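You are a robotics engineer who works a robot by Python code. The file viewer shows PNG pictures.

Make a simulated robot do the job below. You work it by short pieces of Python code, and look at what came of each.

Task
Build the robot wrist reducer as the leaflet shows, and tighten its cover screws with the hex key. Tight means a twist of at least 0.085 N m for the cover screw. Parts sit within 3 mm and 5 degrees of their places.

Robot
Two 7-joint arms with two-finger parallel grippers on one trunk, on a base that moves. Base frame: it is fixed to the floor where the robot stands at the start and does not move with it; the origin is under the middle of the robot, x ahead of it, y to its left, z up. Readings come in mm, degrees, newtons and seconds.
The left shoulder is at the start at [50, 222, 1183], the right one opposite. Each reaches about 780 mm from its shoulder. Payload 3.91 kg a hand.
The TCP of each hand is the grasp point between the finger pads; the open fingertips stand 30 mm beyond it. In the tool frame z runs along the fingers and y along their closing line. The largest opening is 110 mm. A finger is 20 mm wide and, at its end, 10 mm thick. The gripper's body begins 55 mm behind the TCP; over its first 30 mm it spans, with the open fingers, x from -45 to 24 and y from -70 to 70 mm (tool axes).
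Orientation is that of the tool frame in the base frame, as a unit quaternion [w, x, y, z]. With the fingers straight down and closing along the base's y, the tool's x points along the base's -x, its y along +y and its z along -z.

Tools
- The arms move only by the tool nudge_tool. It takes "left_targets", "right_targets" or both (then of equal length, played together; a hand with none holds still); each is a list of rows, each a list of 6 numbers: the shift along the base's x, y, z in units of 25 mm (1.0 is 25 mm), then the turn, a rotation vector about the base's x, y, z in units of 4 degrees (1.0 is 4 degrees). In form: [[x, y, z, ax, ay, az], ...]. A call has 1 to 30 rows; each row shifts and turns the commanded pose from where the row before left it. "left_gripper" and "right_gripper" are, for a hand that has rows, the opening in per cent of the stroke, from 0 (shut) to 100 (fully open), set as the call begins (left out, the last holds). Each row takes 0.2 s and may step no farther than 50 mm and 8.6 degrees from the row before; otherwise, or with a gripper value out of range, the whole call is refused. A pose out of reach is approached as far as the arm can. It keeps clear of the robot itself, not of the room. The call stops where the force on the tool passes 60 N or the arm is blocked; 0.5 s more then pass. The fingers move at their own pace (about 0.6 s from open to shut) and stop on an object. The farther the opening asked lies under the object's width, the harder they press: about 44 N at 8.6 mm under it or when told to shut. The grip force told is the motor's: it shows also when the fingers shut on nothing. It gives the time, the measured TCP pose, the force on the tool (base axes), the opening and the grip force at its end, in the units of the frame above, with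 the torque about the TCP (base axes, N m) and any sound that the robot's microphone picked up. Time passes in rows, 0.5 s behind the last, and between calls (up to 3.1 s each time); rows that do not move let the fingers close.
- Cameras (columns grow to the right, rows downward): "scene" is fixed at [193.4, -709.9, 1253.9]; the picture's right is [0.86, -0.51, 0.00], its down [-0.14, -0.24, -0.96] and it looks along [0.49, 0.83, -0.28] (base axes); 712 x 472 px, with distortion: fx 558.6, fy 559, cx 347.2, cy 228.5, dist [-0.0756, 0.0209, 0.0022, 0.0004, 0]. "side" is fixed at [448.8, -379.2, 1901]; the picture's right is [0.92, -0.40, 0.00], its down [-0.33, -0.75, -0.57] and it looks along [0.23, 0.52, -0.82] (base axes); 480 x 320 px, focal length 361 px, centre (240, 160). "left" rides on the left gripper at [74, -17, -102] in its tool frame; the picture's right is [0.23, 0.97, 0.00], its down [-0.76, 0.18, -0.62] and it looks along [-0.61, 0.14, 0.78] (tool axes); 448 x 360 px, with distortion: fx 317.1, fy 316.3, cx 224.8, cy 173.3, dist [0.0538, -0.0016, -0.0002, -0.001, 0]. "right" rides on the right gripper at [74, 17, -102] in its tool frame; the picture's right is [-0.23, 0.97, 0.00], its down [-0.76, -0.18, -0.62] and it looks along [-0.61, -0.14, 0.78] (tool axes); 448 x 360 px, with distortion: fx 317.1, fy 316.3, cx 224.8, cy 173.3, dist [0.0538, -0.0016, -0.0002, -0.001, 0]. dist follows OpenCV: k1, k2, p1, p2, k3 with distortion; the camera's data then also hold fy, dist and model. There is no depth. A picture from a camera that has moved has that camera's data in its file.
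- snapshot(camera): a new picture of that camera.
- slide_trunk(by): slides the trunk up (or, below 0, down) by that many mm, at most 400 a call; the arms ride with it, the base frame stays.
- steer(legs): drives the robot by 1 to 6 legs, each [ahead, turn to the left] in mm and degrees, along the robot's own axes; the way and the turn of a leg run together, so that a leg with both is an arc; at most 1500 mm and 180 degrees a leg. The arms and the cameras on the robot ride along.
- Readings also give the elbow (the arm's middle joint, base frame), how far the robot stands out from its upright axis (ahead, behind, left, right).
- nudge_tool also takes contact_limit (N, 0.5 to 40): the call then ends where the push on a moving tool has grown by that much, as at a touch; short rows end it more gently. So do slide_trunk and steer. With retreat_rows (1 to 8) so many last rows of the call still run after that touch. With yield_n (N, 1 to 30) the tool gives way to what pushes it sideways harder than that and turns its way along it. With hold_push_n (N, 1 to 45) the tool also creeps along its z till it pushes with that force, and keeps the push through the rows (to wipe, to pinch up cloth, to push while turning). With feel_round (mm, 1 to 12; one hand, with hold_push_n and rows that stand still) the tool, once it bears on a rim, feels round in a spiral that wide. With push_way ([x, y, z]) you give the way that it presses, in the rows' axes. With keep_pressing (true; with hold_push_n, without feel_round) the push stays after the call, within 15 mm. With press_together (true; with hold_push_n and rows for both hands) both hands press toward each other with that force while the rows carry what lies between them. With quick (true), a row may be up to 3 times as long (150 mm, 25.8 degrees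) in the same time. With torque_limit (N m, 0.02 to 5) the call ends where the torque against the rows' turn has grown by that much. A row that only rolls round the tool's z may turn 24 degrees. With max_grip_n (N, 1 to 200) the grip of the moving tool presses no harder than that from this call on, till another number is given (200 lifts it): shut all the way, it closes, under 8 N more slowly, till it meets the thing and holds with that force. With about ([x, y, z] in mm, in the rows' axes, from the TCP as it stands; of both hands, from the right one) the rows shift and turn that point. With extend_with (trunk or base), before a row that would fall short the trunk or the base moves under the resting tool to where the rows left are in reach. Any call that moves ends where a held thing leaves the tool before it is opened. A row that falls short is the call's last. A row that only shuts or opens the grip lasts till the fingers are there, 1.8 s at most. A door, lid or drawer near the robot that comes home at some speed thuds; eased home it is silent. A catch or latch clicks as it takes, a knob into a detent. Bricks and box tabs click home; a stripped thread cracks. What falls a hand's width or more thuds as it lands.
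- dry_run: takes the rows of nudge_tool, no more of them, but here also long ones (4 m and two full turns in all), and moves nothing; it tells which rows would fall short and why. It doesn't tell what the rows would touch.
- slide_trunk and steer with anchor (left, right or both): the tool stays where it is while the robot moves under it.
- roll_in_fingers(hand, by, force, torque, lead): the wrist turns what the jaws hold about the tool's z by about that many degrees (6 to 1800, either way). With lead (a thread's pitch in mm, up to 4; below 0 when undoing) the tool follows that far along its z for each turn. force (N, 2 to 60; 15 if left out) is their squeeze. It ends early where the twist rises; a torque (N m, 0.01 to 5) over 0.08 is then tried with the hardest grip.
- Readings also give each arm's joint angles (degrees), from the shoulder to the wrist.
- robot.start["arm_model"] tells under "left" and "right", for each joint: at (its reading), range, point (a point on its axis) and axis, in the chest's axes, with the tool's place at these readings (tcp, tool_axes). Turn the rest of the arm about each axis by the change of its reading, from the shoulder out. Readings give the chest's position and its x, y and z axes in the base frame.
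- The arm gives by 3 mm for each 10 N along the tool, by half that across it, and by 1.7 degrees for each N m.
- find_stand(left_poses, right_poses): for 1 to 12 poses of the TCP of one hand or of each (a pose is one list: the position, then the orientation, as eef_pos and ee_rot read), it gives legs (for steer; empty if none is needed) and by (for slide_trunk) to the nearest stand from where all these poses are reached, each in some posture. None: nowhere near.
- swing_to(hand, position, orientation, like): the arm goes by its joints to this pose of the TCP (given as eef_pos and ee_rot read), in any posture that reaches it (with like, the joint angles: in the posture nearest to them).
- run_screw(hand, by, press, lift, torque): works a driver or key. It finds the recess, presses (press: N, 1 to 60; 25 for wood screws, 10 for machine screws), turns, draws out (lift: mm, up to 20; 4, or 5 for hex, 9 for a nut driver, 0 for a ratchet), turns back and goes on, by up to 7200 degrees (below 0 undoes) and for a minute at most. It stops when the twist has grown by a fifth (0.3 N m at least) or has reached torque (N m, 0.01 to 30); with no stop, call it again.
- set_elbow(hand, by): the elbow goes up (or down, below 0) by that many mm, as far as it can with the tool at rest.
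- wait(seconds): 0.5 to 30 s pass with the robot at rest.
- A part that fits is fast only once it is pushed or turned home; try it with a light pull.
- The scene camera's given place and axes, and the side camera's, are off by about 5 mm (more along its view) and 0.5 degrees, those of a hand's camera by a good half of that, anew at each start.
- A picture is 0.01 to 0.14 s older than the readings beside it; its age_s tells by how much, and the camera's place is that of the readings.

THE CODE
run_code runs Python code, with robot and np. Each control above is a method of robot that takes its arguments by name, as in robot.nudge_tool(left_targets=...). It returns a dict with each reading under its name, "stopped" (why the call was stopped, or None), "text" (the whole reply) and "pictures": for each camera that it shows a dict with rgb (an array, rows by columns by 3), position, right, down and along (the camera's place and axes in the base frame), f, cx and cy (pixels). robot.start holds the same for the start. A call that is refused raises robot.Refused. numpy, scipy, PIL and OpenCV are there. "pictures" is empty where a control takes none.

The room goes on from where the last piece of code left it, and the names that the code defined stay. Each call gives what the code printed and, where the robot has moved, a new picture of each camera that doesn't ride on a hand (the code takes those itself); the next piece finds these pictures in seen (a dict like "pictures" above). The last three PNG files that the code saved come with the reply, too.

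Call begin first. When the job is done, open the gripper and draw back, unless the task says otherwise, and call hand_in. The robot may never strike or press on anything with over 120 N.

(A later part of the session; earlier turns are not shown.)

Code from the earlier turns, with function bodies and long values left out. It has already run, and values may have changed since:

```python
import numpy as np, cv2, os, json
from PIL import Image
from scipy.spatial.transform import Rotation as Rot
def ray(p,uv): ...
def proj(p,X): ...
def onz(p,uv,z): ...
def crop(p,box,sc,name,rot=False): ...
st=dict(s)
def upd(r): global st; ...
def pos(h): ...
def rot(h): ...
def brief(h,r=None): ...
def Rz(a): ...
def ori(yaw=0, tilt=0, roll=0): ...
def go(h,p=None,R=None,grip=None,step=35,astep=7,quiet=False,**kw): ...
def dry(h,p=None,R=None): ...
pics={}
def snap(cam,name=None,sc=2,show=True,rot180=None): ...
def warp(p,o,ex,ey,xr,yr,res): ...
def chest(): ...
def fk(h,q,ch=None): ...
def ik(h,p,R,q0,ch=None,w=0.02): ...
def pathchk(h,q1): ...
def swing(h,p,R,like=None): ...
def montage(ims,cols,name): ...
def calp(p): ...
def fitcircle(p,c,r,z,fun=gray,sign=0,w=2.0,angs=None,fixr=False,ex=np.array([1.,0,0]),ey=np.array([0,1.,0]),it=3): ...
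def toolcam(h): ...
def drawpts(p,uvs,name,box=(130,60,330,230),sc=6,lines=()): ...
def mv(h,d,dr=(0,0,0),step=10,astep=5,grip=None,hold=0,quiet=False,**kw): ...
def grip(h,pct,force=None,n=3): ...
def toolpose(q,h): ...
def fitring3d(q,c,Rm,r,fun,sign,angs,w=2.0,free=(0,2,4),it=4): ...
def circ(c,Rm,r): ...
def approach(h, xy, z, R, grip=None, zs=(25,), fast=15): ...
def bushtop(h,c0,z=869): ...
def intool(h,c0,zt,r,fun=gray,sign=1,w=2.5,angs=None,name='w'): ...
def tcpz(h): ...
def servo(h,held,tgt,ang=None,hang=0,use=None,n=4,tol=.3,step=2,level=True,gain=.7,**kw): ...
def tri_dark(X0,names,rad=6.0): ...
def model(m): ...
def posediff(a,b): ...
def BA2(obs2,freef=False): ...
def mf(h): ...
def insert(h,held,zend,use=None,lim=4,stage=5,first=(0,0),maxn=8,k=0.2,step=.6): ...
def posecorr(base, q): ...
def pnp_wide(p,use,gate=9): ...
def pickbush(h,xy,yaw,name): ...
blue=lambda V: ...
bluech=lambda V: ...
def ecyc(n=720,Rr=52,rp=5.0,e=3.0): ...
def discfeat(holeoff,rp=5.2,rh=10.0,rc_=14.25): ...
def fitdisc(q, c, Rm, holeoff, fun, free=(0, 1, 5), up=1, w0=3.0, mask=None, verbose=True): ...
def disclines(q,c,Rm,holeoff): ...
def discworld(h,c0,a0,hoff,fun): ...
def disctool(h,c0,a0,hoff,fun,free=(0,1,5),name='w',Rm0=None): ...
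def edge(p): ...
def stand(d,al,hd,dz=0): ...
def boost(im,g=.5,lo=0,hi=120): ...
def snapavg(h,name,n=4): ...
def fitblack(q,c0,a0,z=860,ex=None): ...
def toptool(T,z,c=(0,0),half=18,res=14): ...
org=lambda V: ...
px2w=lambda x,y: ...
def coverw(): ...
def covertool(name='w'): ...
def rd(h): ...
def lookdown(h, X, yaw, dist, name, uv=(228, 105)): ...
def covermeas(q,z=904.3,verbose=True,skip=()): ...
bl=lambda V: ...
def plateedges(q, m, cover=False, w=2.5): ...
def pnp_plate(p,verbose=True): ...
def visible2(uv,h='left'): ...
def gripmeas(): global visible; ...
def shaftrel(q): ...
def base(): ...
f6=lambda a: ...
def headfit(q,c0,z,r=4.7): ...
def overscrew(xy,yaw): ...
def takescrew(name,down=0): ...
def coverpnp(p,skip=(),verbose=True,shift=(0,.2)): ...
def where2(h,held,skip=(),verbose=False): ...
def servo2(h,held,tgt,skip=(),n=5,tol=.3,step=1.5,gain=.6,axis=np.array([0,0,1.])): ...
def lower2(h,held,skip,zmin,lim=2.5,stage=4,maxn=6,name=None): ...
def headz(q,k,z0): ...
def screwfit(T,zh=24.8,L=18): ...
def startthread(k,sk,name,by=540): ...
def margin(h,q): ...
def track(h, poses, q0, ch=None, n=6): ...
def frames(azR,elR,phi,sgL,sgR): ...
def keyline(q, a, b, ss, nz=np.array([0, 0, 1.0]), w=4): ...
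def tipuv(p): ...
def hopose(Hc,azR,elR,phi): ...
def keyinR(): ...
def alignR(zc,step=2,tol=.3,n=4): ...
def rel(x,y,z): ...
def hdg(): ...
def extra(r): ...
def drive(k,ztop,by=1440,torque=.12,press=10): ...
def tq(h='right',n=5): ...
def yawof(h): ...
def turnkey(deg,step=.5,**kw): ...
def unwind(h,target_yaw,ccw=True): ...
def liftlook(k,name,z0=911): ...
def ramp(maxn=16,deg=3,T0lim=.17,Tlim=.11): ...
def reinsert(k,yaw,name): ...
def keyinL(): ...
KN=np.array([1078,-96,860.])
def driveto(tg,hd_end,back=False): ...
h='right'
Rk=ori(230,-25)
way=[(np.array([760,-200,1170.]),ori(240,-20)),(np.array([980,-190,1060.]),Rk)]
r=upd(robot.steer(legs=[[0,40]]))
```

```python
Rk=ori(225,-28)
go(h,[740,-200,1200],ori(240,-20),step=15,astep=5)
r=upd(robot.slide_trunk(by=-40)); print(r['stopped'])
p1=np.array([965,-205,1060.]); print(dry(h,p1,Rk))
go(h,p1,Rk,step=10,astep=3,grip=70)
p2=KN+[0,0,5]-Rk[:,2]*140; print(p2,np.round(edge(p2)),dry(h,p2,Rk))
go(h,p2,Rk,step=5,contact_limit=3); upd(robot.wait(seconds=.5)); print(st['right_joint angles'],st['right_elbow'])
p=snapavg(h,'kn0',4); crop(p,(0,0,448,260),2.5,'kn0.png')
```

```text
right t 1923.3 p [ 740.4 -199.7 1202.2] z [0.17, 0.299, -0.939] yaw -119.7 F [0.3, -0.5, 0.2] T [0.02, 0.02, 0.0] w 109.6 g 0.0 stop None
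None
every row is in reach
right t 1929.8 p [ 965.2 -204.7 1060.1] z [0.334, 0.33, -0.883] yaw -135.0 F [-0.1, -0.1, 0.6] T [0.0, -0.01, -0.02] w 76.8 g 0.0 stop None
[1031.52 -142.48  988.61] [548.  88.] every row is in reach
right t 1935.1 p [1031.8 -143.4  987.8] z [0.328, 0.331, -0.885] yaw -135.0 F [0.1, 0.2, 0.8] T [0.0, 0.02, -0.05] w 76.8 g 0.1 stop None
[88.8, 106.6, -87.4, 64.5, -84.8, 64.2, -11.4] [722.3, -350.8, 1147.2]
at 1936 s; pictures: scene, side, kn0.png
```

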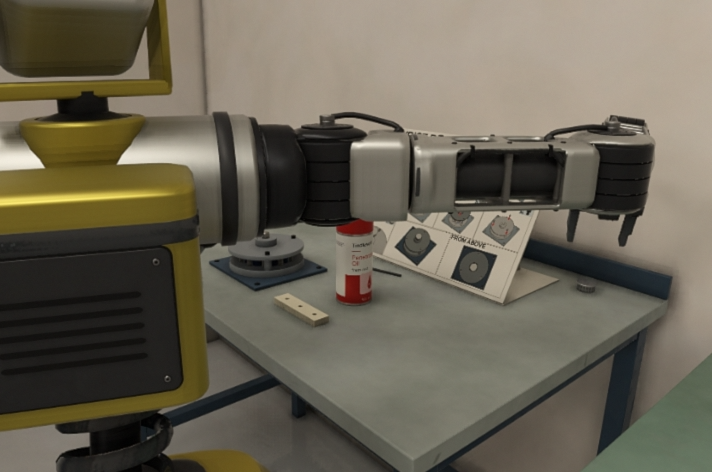

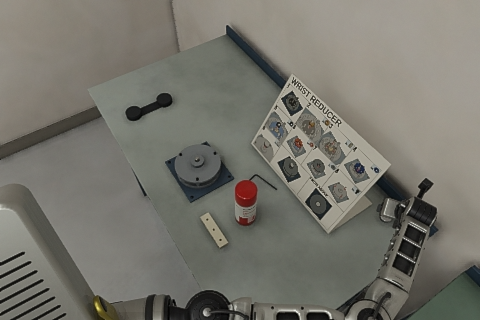

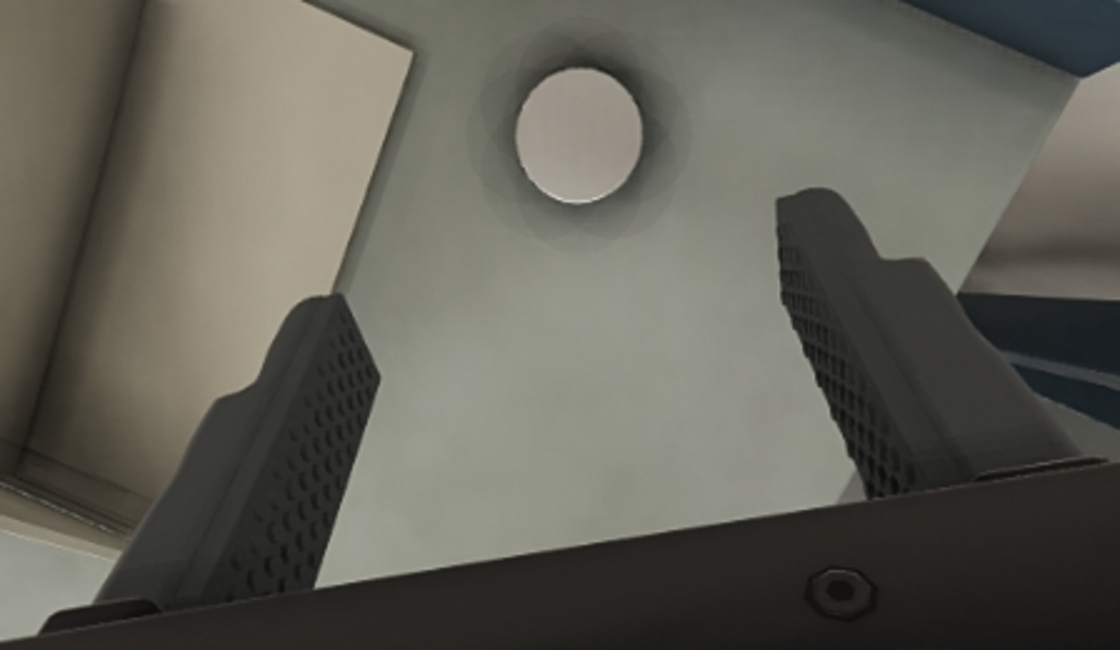

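```python
q0=calp(pics['kn0']); c0=onz(q0,np.array([579,135])/2.5,866)
red=lambda V: V[...,0]
def knobfit(q,c,z,r=18):
    for w in (3,1.2): c,r,e=fitcircle(q,c,r,z,red,-1,w=w)
    return c,r,e
print(knobfit(q0,c0,866))
c,r_,e=knobfit(q0,c0,866)
p3=np.r_[c,865]-Rk[:,2]*75; print(dry(h,p3,Rk))
go(h,p3,Rk,step=3,contact_limit=2.5,grip=58); upd(robot.wait(seconds=.5))
p=snapavg(h,'kn1',4); q1=calp(p); crop(p,(100,0,350,200),4,'kn1.png')
for z in (860,864,868,872):
    print(z,knobfit(q0,c,z),knobfit(q1,c,z))
qf=calp(pics['fl1']); crop(pics['fl1'],(370,40,415,85),14,'kn1b.png')
print(np.round(edge(onz(q0,np.array([413,51])/2.5,853))),np.round(edge(np.r_[c,0])))
```

```text
(array([1073.79, -105.64]), np.float64(18.47139816802674), np.float64(0.07115521355085619))
every row is in reach
right t 1940.3 p [1049.2 -131.5  931.6] z [0.327, 0.333, -0.885] yaw -135.0 F [0.3, 0.6, 0.2] T [-0.03, -0.02, -0.04] w 63.5 g 0.1 stop None
860 (array([1074.28, -104.64]), np.float64(18.926988651965022), np.float64(0.07818088091907782)) (array([1074.17, -106.08]), np.float64(19.012922410397795), np.float64(0.05911635361212575))
864 (array([1073.95, -105.31]), np.float64(18.63042756191713), np.float64(0.07812386986601538)) (array([1074.1 , -106.67]), np.float64(18.626894738465673), np.float64(0.06248656304788547))
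868 (array([1073.62, -105.96]), np.float64(18.322681550488024), np.float64(0.06647482660545023)) (array([1074.04, -107.27]), np.float64(18.235692262788938), np.float64(0.06601410943019204))
872 (array([1073.29, -106.62]), np.float64(18.01631700236484), np.float64(0.06605034898128181)) (array([1073.97, -107.86]), np.float64(17.841565828666695), np.float64(0.05751128058017052))
[599. 175.] [596. 117.]
at 1941 s; pictures: scene, side, kn1.png, kn1b.png
```

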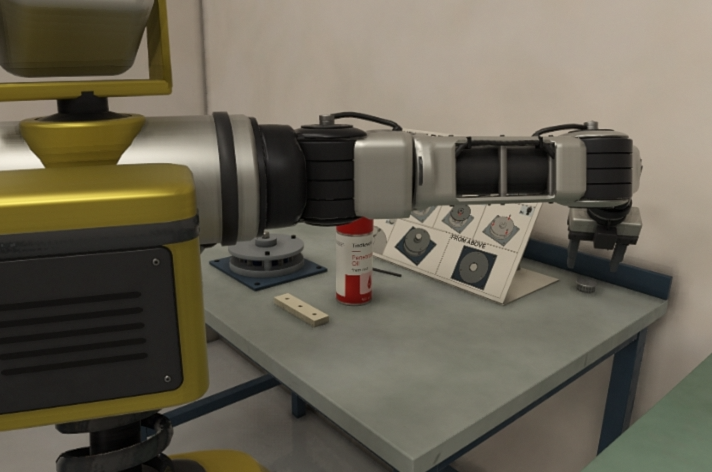

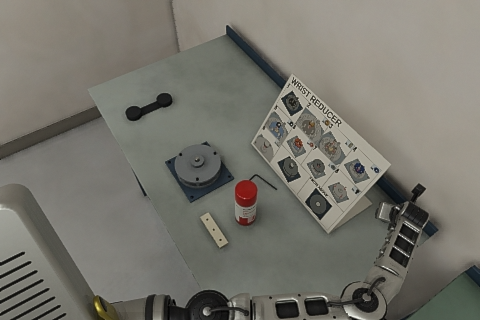

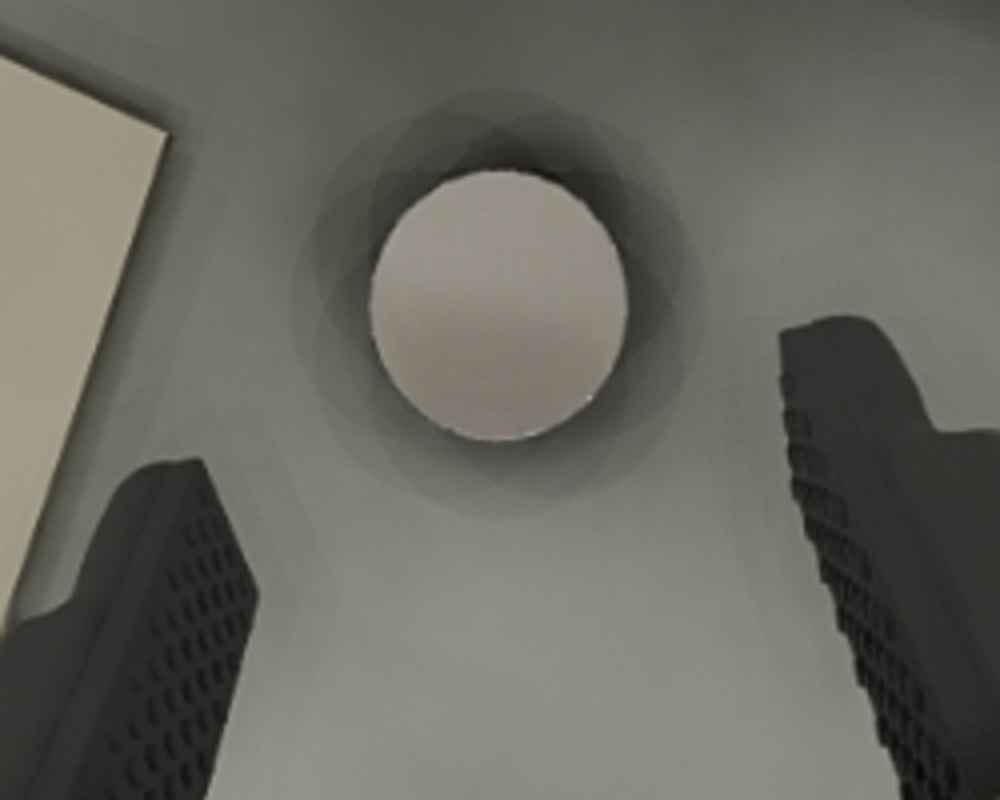

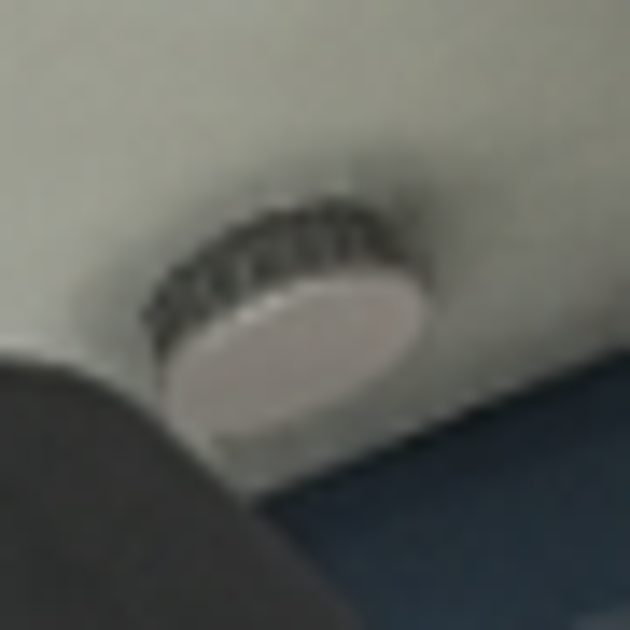

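```python
KZ=864.; KC=np.array([1074.1,-106.7,KZ]); want=np.array([-1.4,0,21.0])
q=q1; t,R=toolpose(q,h); d=KC-R@want-t
r=mv(h,d-R[:,2]*8,step=1.8,contact_limit=2.5,hold=2,quiet=True); print(r['stopped'])
for i in range(4):
    upd(robot.wait(seconds=.5)); q=calp(snap(h,'w',show=False)); t,R=toolpose(q,h); c,rr,e=knobfit(q,KC,KZ); ci=(np.r_[c,KZ]-t)@R; print(ci,rr,e,'low corner z',(t+R@[-10,0,30])[2],mf(h))
    dd=R@(ci-want)
    if np.linalg.norm(dd[:2])<.8 and abs(dd[2])<.7 or i==3: break
    r=mv(h,dd*(.9 if i==0 else .6),step=.5,contact_limit=2.5,hold=2,quiet=True); print(r['stopped'])
p=snapavg(h,'kn2',3); crop(p,(100,40,350,240),4,'kn2.png')
```

```text
None
[-1.86  0.04 29.48] 18.729556693233352 0.06514288663795043 low corner z 859.7590282569729 [-0.03  0.42 -0.31]
None
[-1.42 -0.48 23.16] 18.843622510963847 0.05568382481513723 low corner z 853.9495229313567 [ 0.37 -0.4  -0.16]
None
[-1.35 -0.12 20.99] 18.719942626768848 0.06554831297564334 low corner z 852.0055301951519 [ 0.32 -0.32 -0.38]
at 1953 s; pictures: scene, side, kn2.png
```

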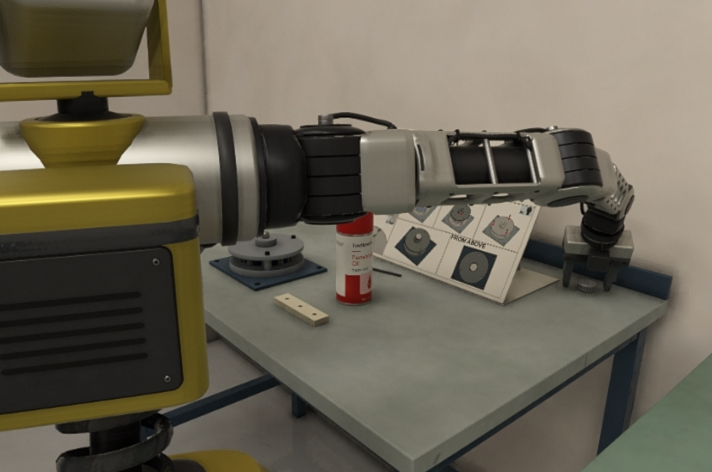

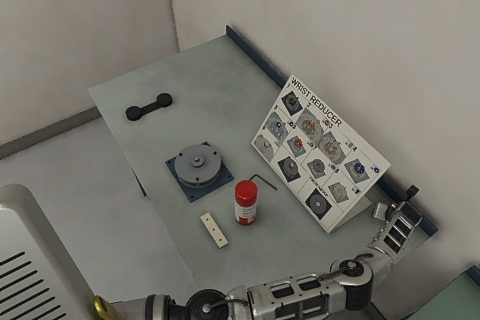

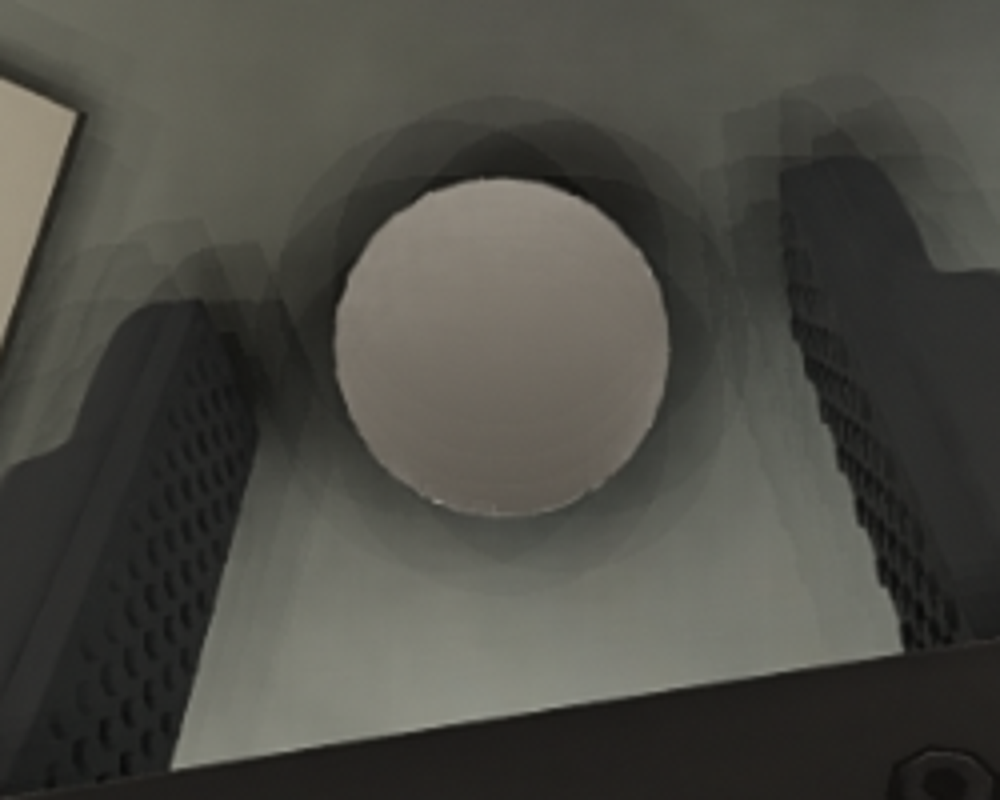

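```python
grip(h,42,n=3); grip(h,0,7,n=12); grip(h,0,25,n=4); print(mf(h))
p=snapavg(h,'kn3',3); q=calp(p); t,R=toolpose(q,h); KAX=R.T@np.array([0,0,-1.]); print('knob axis (down) in tool',KAX)
a1=drawpts(p,[],None,box=(150,60,300,200),sc=4)
r=mv(h,(0,0,15),step=.8,contact_limit=5); upd(robot.wait(seconds=2)); print(mf(h))
a2=drawpts(snapavg(h,'kn4',3),[],None,box=(150,60,300,200),sc=4); montage([boost(a1,.7,0,190),boost(a2,.7,0,190)],2,'kn4.png')
```

```text
right t 1954.2 p [1068.3 -111.8  883. ] z [0.331, 0.338, -0.881] yaw -135.1 F [0.0, 0.5, 0.3] T [-0.02, -0.02, 0.01] w 46.7 g 0.0 stop None
right t 1957.6 p [1068.4 -111.9  882.9] z [0.331, 0.338, -0.881] yaw -135.1 F [0.0, -0.8, 0.2] T [0.0, -0.02, 0.02] w 35.9 g 7.0 stop None
right t 1958.5 p [1068.4 -112.   882.9] z [0.331, 0.336, -0.881] yaw -135.1 F [-0.3, -0.3, 0.6] T [0.02, -0.01, -0.02] w 35.0 g 25.7 stop None
[-0.2   0.15 -0.02]
knob axis (down) in tool [-0.47  0.    0.88]
right t 1962.7 p [1067.1 -112.   898.3] z [0.331, 0.338, -0.881] yaw -135.0 F [-0.2, 0.4, -0.2] T [-0.01, 0.01, 0.01] w 35.0 g 25.9 stop None
[ 0.08 -0.03 -0.37]
at 1965 s; pictures: scene, side, kn4.png
```

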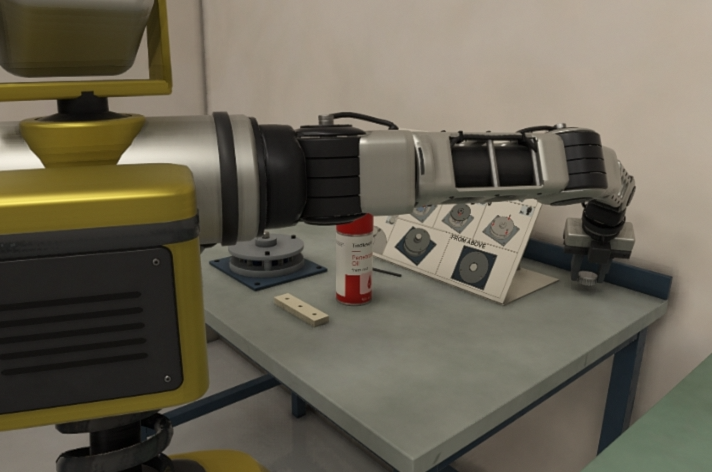

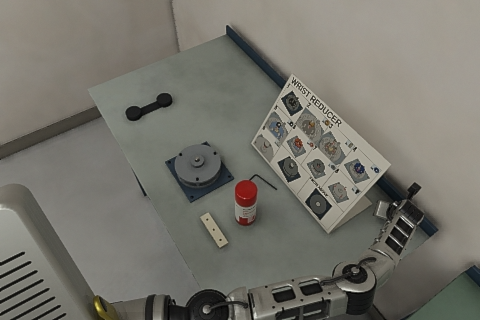

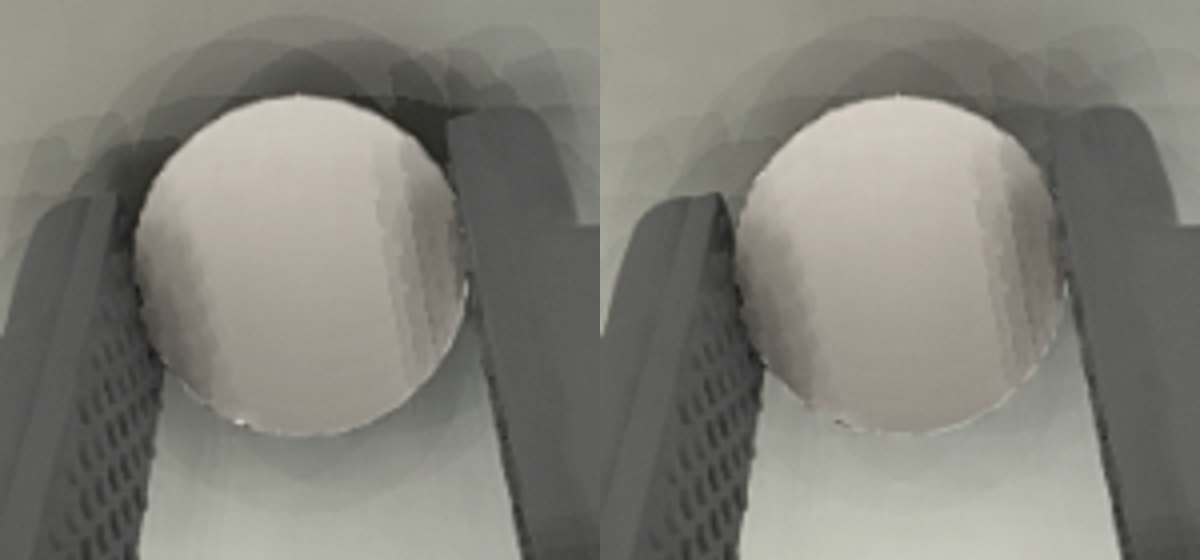

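```python
go(h,[1031.8,-143.4,988],Rk,step=5,contact_limit=4,quiet=True)
go(h,[965,-205,1060],Rk,step=8,quiet=True)
go(h,[740,-200,1150],ori(240,-25),step=10,astep=3,quiet=True)
r=upd(robot.slide_trunk(by=40)); print(r['stopped'])
go(h,rel(340,-270,1190),ori(hdg()-170,-25),step=10,astep=3); print(st['right_joint angles'],st['stands out'])
b=np.array(st['robot x, y, heading']); tg=np.array([172,126.]); dv=tg-b[:2]; print(np.degrees(np.arctan2(dv[1],dv[0])),np.linalg.norm(dv))
```

```text
None
right t 1986.6 p [ 561.2   47.9 1190.8] z [0.025, 0.423, -0.906] yaw -93.3 F [-0.6, 0.1, -0.3] T [-0.01, -0.01, 0.02] w 35.0 g 26.3 stop None
[8.8, 122.6, 23.2, 129.0, -59.4, 71.0, 36.3] [387.0, 293.0, 541.0, 543.0]
98.10017808169022 352.0119458200247
at 1987 s; pictures: scene, side
```

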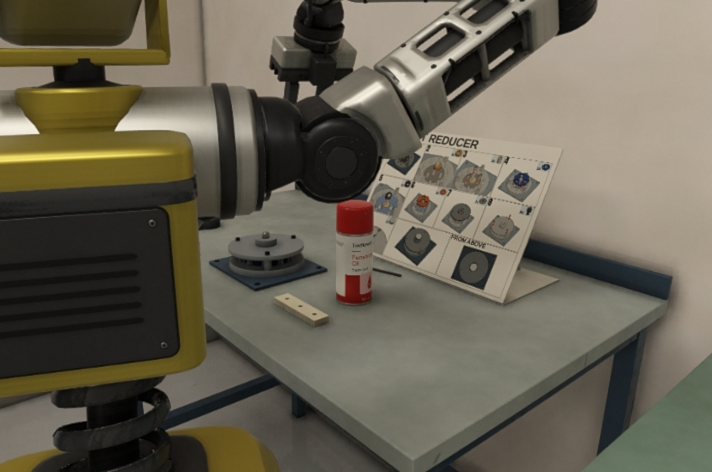

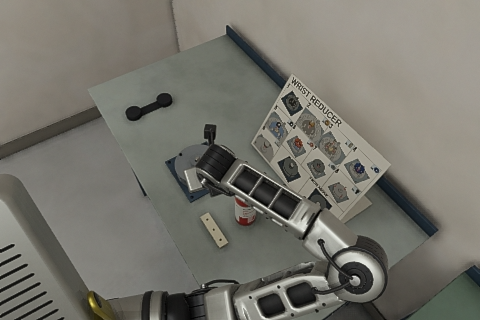

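```python
driveto([165,150],22)
brief('right'); brief('left'); print(st['right_joint angles'],st['right_elbow'])
a2=drawpts(snapavg(h,'kn5',3),[],None,box=(150,60,300,200),sc=4); Image.fromarray(boost(a2,.7,0,190)).save('kn5.png')
```

```text
None
base [224.0, -223.6, 98.5] [-262.  139.] None
None
base [170.3, 153.6, 98.4] [-254.  520.] None
None
base [167.8, 154.3, 22.0] [-256.  521.] None
right t 1994.5 p [ 583.8   35.5 1189.9] z [0.361, 0.226, -0.905] yaw -147.9 F [-0.2, 0.1, -0.9] T [-0.02, 0.02, -0.03] w 35.0 g 25.8 stop None
left t 1994.5 p [ 386.2  524.1 1179.2] z [0.007, -0.006, -1.0] yaw 42.5 F [0.5, -0.3, 0.0] T [0.0, 0.0, -0.04] w 109.9 g 0.0 stop None
[8.6, 122.7, 23.2, 129.1, -59.4, 70.8, 36.4] [384.1, -263.4, 1340.5]
at 1994 s; pictures: scene, side, kn5.png
```

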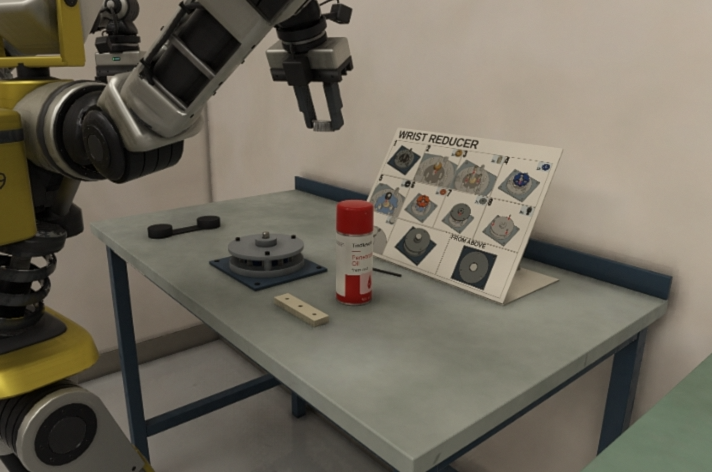

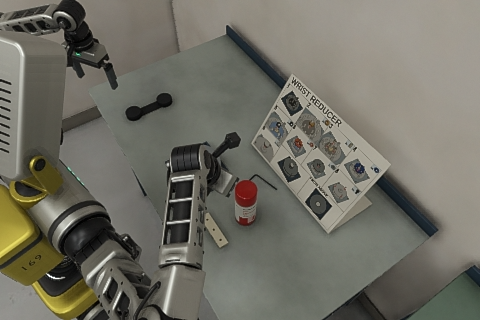

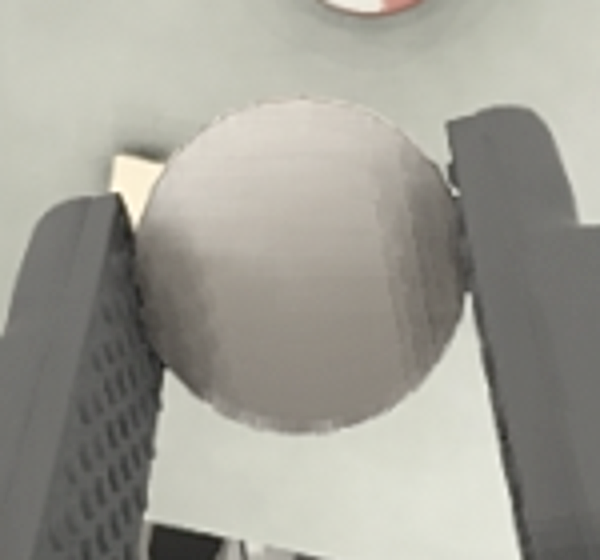

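```python
KTOP=np.array([-1.4,0,21.0]); KBOT=KTOP+KAX*14
def frame_from(v_tool,v_world,roll):
    # rotation taking v_tool to v_world; roll 0: tool x as far up as it can be
    a=v_tool/np.linalg.norm(v_tool); b=np.array([1.,0,0])-a*a[0]; b/=np.linalg.norm(b); A=np.c_[a,b,np.cross(a,b)]
    c=v_world/np.linalg.norm(v_world); d=np.array([0,0,1.])-c*c[2]; d/=np.linalg.norm(d); d=Rot.from_rotvec(c*np.radians(roll)).apply(d)
    return np.c_[c,d,np.cross(c,d)]@A.T
TL=toolcam('left'); vL=ray(TL,(228,110))
Xk=rel(450,20,1190); out=[]
for az,el in ((90,0),(90,25),(70,0)):
    k_=np.r_[Rz(hdg()+az)[:2,0]*np.cos(np.radians(el)),-np.sin(np.radians(el))]
    for roll in (0,60,-60,120,-120):
        R_=frame_from(KAX,k_,roll); a=track('right',[(Xk-R_@KBOT,R_)],st['right_joint angles'],n=5)
        print('R',az,el,roll,a[0].round(),round(a[1]),round(a[2],1))
    for roll in (0,70,-70,180):
        R_=frame_from(vL,-k_,roll); a=track('left',[(Xk+k_*195-R_@TL['position'],R_)],st['left_joint angles'],n=5)
        print('   L',az,el,roll,a[0].round(),round(a[1]),round(a[2],1))
```

```text
R 90 0 0 [ -66.  147.   43.  102. -106.  -69.   29.] 0 10.5
R 90 0 60 [-66. 135.  55. 122. -76. -38.  55.] 0 0.1
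R 90 0 -60 [ -66.  147.   51.   88. -137.  -72.   -1.] 0 30.5
R 90 0 120 [-52. 133.  59. 121. -16.  -0.  64.] 14 0.0
R 90 0 -120 [-66. 147.  65.  81.   9.  68. 150.] 0 14.7
   L 90 0 0 [  76.   57.  -89.  106.   38.   46. -130.] 18 0.0
   L 90 0 70 [  80.   40.  -82.   74.    8.   80. -165.] 7 0.0
   L 90 0 -70 [ 92.  69. -91. 128.  21.   4. -37.] 13 0.0
   L 90 0 180 [  62.    8.   -2.  103.  -89.  115. -172.] 0 89.6
R 90 25 0 [ -66.  137.   60.  102.   39.   42. -118.] 0 0.0
R 90 25 60 [-58. 131.  64. 122. -52.  -2.  33.] 8 0.0
R 90 25 -60 [ -66.  147.   63.   81.   15.   68. -149.] 0 14.4
R 90 25 120 [-33. 147.  51. 114. -44.  20. 101.] 0 0.0
R 90 25 -120 [-64. 147.  74.  81. -13.  71. 172.] 0 36.9
   L 90 25 0 [  63.   44.  -88.   98.   53.   67. -148.] 19 0.0
   L 90 25 70 [  55.   26.  -54.   68.    3.   86. -172.] 0 0.0
   L 90 25 -70 [ 111.   67. -104.  133. -164.    9. -172.] 0 108.0
   L 90 25 180 [  45.   18.   -5.  117.  -90.   84. -172.] 0 112.2
R 70 0 0 [-66. 145.  43. 116. -83. -65.  -1.] 0 47.1
R 70 0 60 [ -66.  133.   78.  135. -164.   41.  158.] 0 63.3
R 70 0 -60 [ -61.  147.   43.   99. -119.  -63.  -19.] 0 0.1
R 70 0 120 [-34. 147.  46. 133.   3. -31.  67.] 0 0.0
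R 70 0 -120 [-50. 146.  46.  98.  31.  48. 139.] 0 0.0
   L 70 0 0 [  81.   45.  -94.   84.   28.   70. -109.] 14 0.0
   L 70 0 70 [  82.   18.  -80.   39.    6.  111. -156.] 4 0.0
   L 70 0 -70 [ 110.   58. -114.  107.   23.   39.  -35.] 10 0.0
   L 70 0 180 [  63.    6.   -2.   93.  -79.  115. -172.] 0 132.8
at 1994 s; pictures: none, as the robot has not moved
```

```python
pt=rel(400,-200,1200); Rt=ori(hdg()-150,-25)
q1,e=ik('right',pt,Rt,[125,50,-95,115,-60,75,30]); print(q1.round(),e)
pathchk('right',q1)
for az,el in ((90,0),(90,25)):
    k_=np.r_[Rz(hdg()+az)[:2,0]*np.cos(np.radians(el)),-np.sin(np.radians(el))]
    for roll in (0,60,90,120,180):
        R_=frame_from(KAX,k_,roll); a=track('right',[(Xk-R_@KBOT,R_)],q1,n=5)
        print('R',az,el,roll,a[0].round(),round(a[1]),round(a[2],1))
```

```text
[131.  60. -97. 116. -70.  84.  29.] 0.0017593927863581533
0.00 tcp [ 583.   36. 1191.] elb [ 386. -264. 1342.] wr [ 515.   -7. 1363.]
0.12 tcp [ 596.    0. 1197.] elb [ 370. -295. 1298.] wr [ 525.  -61. 1362.]
0.25 tcp [ 606.  -16. 1192.] elb [ 372. -312. 1252.] wr [ 537.  -97. 1350.]
0.38 tcp [ 613.  -10. 1183.] elb [ 391. -315. 1212.] wr [ 553. -109. 1334.]
0.50 tcp [ 618.   14. 1178.] elb [ 422. -305. 1187.] wr [ 570.  -98. 1324.]
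0.62 tcp [ 618.   47. 1178.] elb [ 458. -286. 1182.] wr [ 583.  -68. 1325.]
0.75 tcp [ 615.   81. 1183.] elb [ 490. -262. 1199.] wr [ 586.  -27. 1336.]
0.88 tcp [ 612.  107. 1189.] elb [ 510. -237. 1234.] wr [ 579.   17. 1353.]
1.00 tcp [ 614.  119. 1200.] elb [ 511. -214. 1283.] wr [ 564.   55. 1372.]
R 90 0 0 [ 41.  27. -37.  99. -28.  43. -82.] 19 0.0
R 90 0 60 [ 79.  52. -85. 122. -77. -14.  42.] 19 0.0
R 90 0 90 [ 117.   49. -117.  126.  -48.  -18.   60.] 18 0.0
R 90 0 120 [ 128.   47. -121.  121.  -45.   -0.   94.] 23 0.0
R 90 0 180 [ 119.   41. -107.   98.  -21.   44.  123.] 30 0.0
R 90 25 0 [ 68.  42. -58. 102. -32.  40. -63.] 24 0.0
R 90 25 60 [ 99.  52. -89. 122. -99.  14.  71.] 22 0.0
R 90 25 90 [113.  48. -95. 121. -99.  27. 108.] 23 0.0
R 90 25 120 [ 126.   41. -104.  114.  -74.   36.  121.] 30 0.0
R 90 25 180 [ 129.   28. -109.   87.  -34.   63.  140.] 30 0.0
at 1994 s; pictures: none, as the robot has not moved
```

```python
swing('right',pt,Rt,like=q1)
k_=np.r_[Rz(hdg()+90)[:2,0],0]; RRk=frame_from(KAX,k_,180); pRk=Xk-RRk@KBOT
print(dry('right',pRk,RRk))
go('right',pRk,RRk,step=10,astep=4); print(st['right_joint angles'])
RLk=frame_from(vL,-k_,0); pLk=Xk+k_*200-RLk@TL['position']
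print(pLk,pos('left'),dry('left',pLk+k_*90,RLk))
```

```text
Traceback (most recent call last):
  File "code194", line 2, in <module>
    swing('right',pt,Rt,like=q1)
    ~~~~~^^^^^^^^^^^^^^^^^^^^^^^
  File "code13", line 5, in swing
    r=upd(robot.swing_to(**a)); brief(h); print(st[h+'_joint angles']); return r
          ~~~~~~~~~~~~~~^^^^^
Refused: it found no way there; nothing moved
at 1994 s; pictures: scene, side
```

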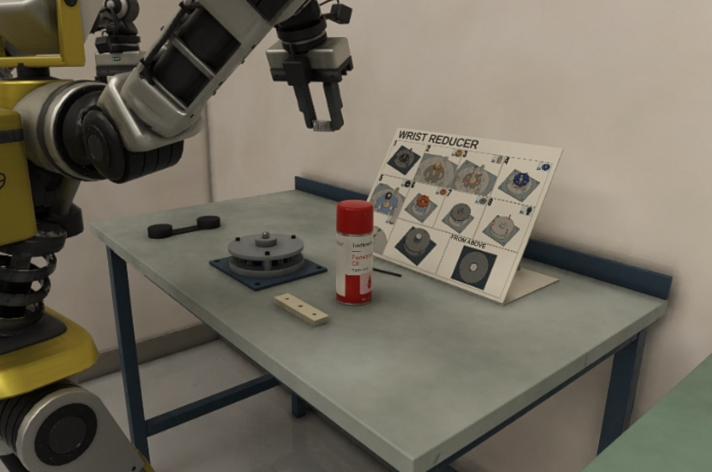

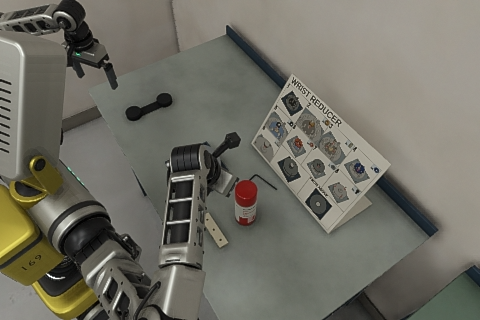

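```python
cands=[(rel(430,-300,1190),ori(hdg()-170,-28)),(rel(450,-200,1170),ori(hdg()-160,-28)),(rel(400,-420,1180),ori(hdg()-180,-28)),(rel(480,-100,1170),ori(hdg()-140,-28))]
for pt,Rt in cands:
    q1,e=ik('right',pt,Rt,[105,55,-80,105,-75,75,30]); print(pt,q1.round(),round(e,2))
    try:
        swing('right',pt,Rt,like=q1); break
    except robot.Refused as ex: print('refused',ex)
```

```text
[ 678.87   37.23 1190.  ] [114.  70. -80. 113. -85.  93.  35.] 0.0
refused it found no way there; nothing moved
[ 659.95  137.44 1170.  ] [112.  56. -83. 114. -86.  86.  39.] 0.0
refused it found no way there; nothing moved
[ 696.01  -85.27 1180.  ] [111.  86. -76. 110. -88.  96.  24.] 0.0
right t 1999.1 p [ 695.5  -85.1 1180.9] z [0.436, 0.177, -0.882] yaw -158.1 F [-0.4, -1.4, 1.0] T [0.03, 0.02, -0.01] w 35.0 g 25.5 stop None
[79.5, 85.3, -43.9, 110.7, -90.2, 98.2, 24.5]
at 1999 s; pictures: scene, side
```

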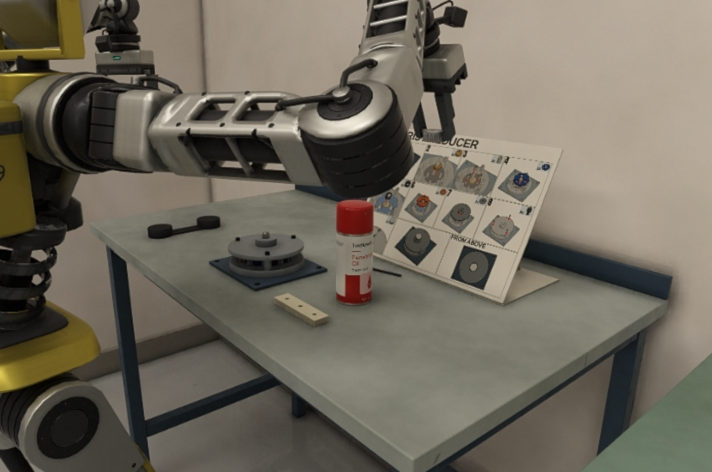

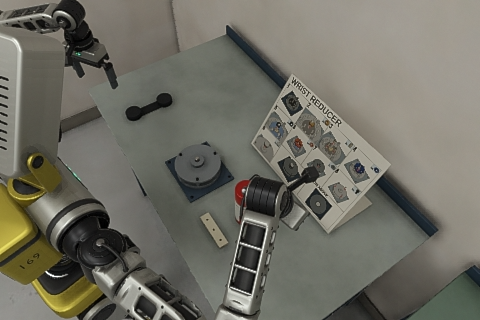

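```python
pt=rel(450,-200,1180); Rt=ori(hdg()-160,-28); print(dry('right',pt,Rt))
go('right',pt,Rt,step=10,astep=3); print(st['right_joint angles'])
k_=np.r_[Rz(hdg()+90)[:2,0],0]; RRk=frame_from(KAX,k_,180); pRk=Xk-RRk@KBOT
d_=dry('right',pRk,RRk); print(d_)
if 'every' in d_:
    go('right',pRk,RRk,step=10,astep=4); print(st['right_joint angles'])
RLk=frame_from(vL,-k_,0); pLk=Xk+k_*200-RLk@TL['position']
print(pLk,pos('left'),dry('left',pLk+k_*90,RLk))
```

```text
every row is in reach
right t 2004.3 p [ 661.8  137.1 1179.6] z [0.352, 0.307, -0.884] yaw -138.2 F [-0.5, 0.3, -0.1] T [0.01, -0.02, -0.03] w 35.0 g 25.8 stop None
[88.9, 50.3, -53.2, 112.8, -95.8, 102.6, 38.6]
every row is in reach
right t 2012.0 p [ 588.6  311.  1200.3] z [-0.323, 0.821, -0.471] yaw 111.7 F [-0.1, 0.4, -0.5] T [-0.03, -0.02, -0.03] w 35.0 g 25.7 stop None
[84.7, 37.5, -60.2, 97.9, -60.7, 62.2, 149.1]
[ 547.58  405.65 1168.68] [ 386.4  523.9 1179.3] every row is in reach
at 2012 s; pictures: scene, side
```

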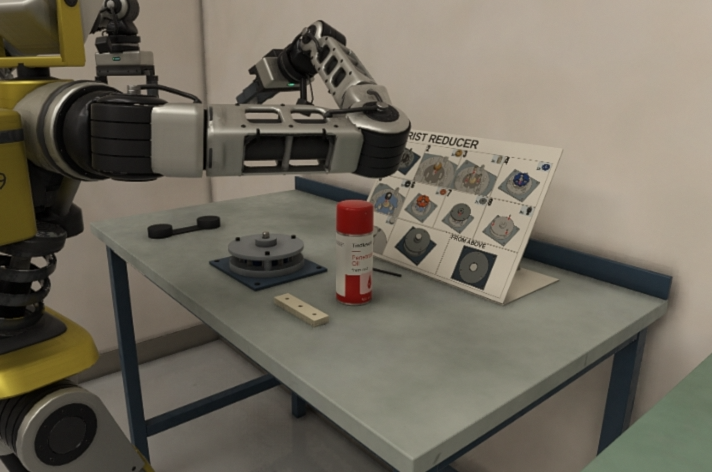

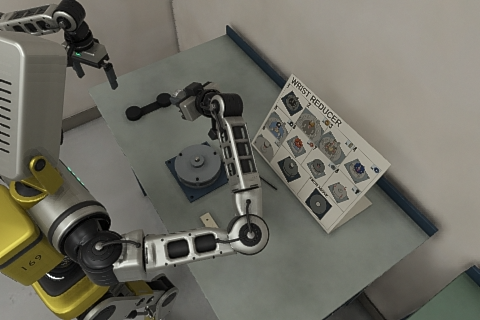

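```python
go('left',pLk+k_*90,RLk,step=12,astep=5); print(st['left_joint angles'],st['left_elbow'])
go('left',pLk,RLk,step=5,contact_limit=3); upd(robot.wait(seconds=.5))
pl=snapavg('left','ku0',8); ql=calp(pl)
Xb=pos('right')+rot('right')@KBOT; uv=proj(ql,Xb); print(uv)
crop(pl,(100,10,350,210),4,'ku0.png')
a=drawpts(pl,[],None,box=(int(uv[0])-40,int(uv[1])-40,int(uv[0])+40,int(uv[1])+40),sc=10); Image.fromarray(boost(a,.6,0,150)).save('ku0z.png')
```

```text
left t 2017.8 p [ 513.5  488.2 1168.1] z [0.451, -0.775, 0.442] yaw 118.6 F [-0.5, 0.9, 0.0] T [0.01, 0.0, 0.01] w 109.9 g 0.1 stop None
[84.1, 67.9, -100.0, 101.5, 35.9, 61.7, -122.3] [152.6, 675.9, 1158.5]
left t 2022.0 p [ 546.7  406.6 1168. ] z [0.45, -0.779, 0.437] yaw 118.3 F [-0.6, 0.2, 0.5] T [0.01, 0.01, 0.0] w 109.9 g 0.1 stop None
[230.17 107.34]
at 2022 s; pictures: scene, side, ku0.png, ku0z.png
```

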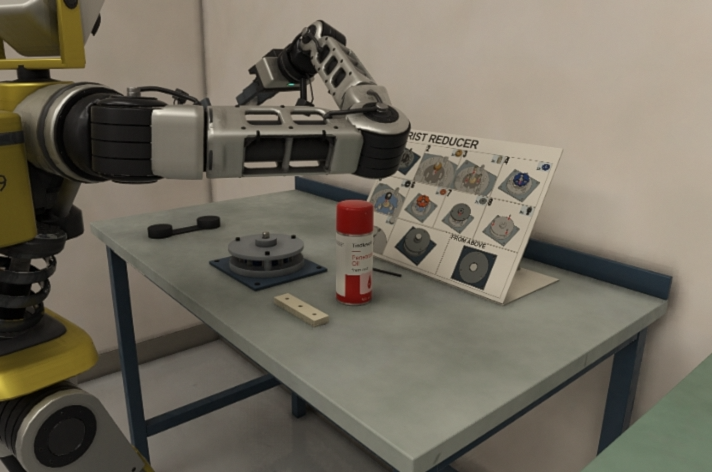

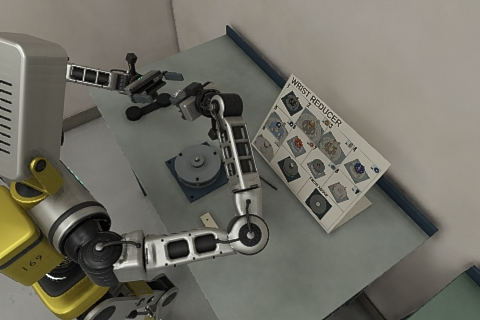

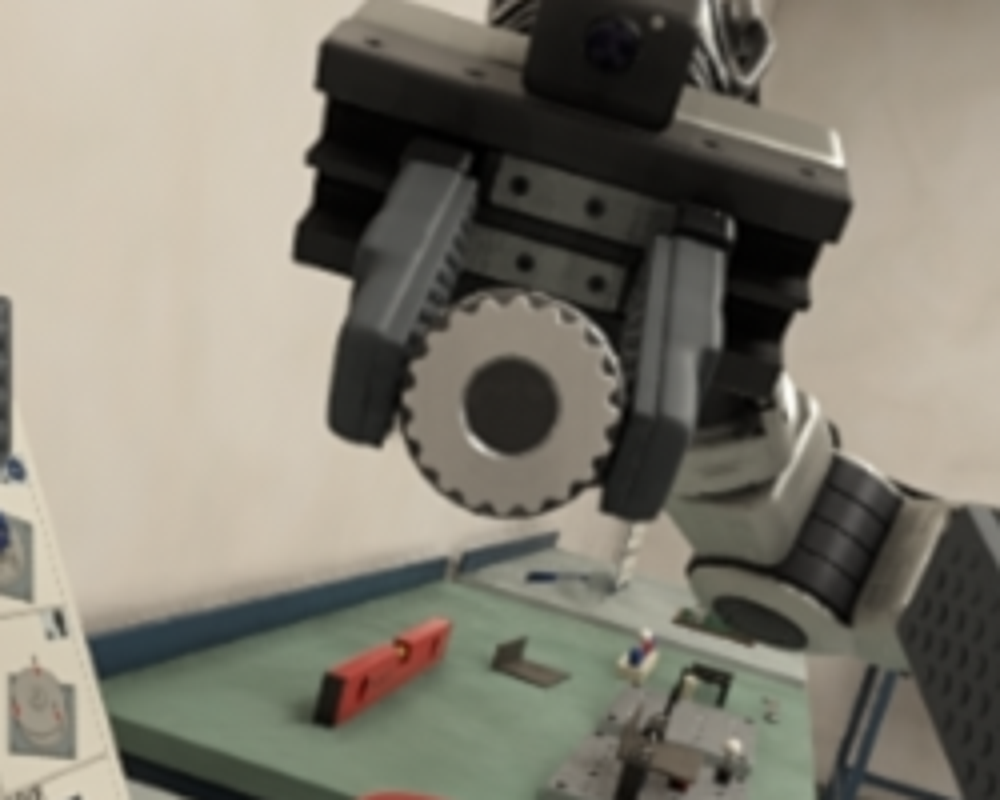

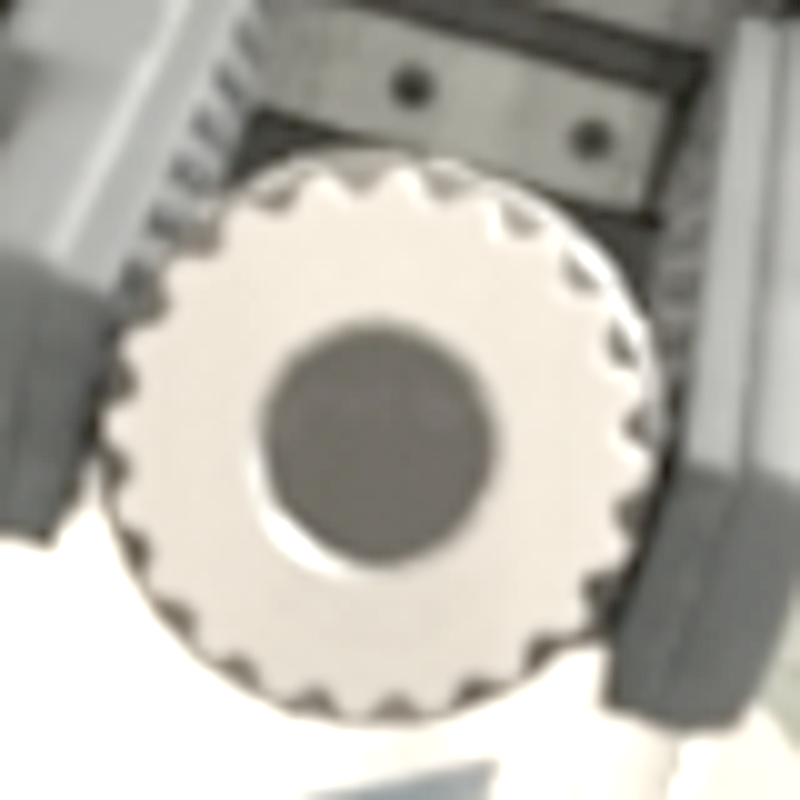

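```python
mv('left',-k_*45,step=3,contact_limit=3,hold=2); upd(robot.wait(seconds=.5))
pl=snapavg('left','ku1',10); ql=calp(pl)
Rr=rot('right'); Xb=pos('right')+Rr@KBOT; ey=Rr[:,1]; ex=np.cross(ey,Rr@KAX); ex/=np.linalg.norm(ex); print(ex@Rr)
im=warp(ql,Xb,ey,ex,(-22,22),(-22,22),20); Image.fromarray(boost(im,.8,20,190)).save('ku1.png')
g=im.astype(float).mean(2); from scipy import ndimage as ni
lab,n_=ni.label(g<(np.median(g[420:460,420:460])+np.median(g[200:240,420:460]))/2); m=lab==lab[440,440]; cy_,cx_=ni.center_of_mass(m); print((cx_-440)/20,(cy_-440)/20,np.sqrt(m.sum()/np.pi)/20)
A=np.radians(np.arange(0,360,2)); rr=np.arange(3,12,.05)
pol_=ni.map_coordinates(g,[cy_+20*np.outer(rr,np.sin(A)),cx_+20*np.outer(rr,np.cos(A))],order=1)
Image.fromarray(np.clip((pol_-20)*255/190,0,255).astype(np.uint8)).resize((1080,540)).save('ku1p.png')
th=pol_[:20].mean()+20; print(np.round([rr[np.argmax(pol_[:,i]>th)] for i in range(0,180,5)],2).tolist())
```

```text
left t 2026.0 p [ 564.   363.  1167.9] z [0.451, -0.779, 0.437] yaw 118.4 F [-0.7, 0.5, 0.1] T [-0.02, -0.02, -0.01] w 109.9 g 0.0 stop None
[0.88 0.   0.47]
0.20685066029577684 2.171138991894705 7.368400200291357
[7.0, 6.95, 6.95, 7.0, 7.1, 7.2, 7.15, 7.2, 7.25, 7.15, 7.1, 7.1, 7.0, 7.0, 7.0, 7.0, 7.0, 7.05, 7.2, 7.2, 7.15, 7.1, 7.05, 7.0, 6.95, 6.75, 6.75, 6.85, 6.9, 6.8, 6.8, 6.75, 6.9, 6.9, 6.95, 7.0]
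at 2027 s; pictures: scene, side, ku1.png, ku1p.png
```

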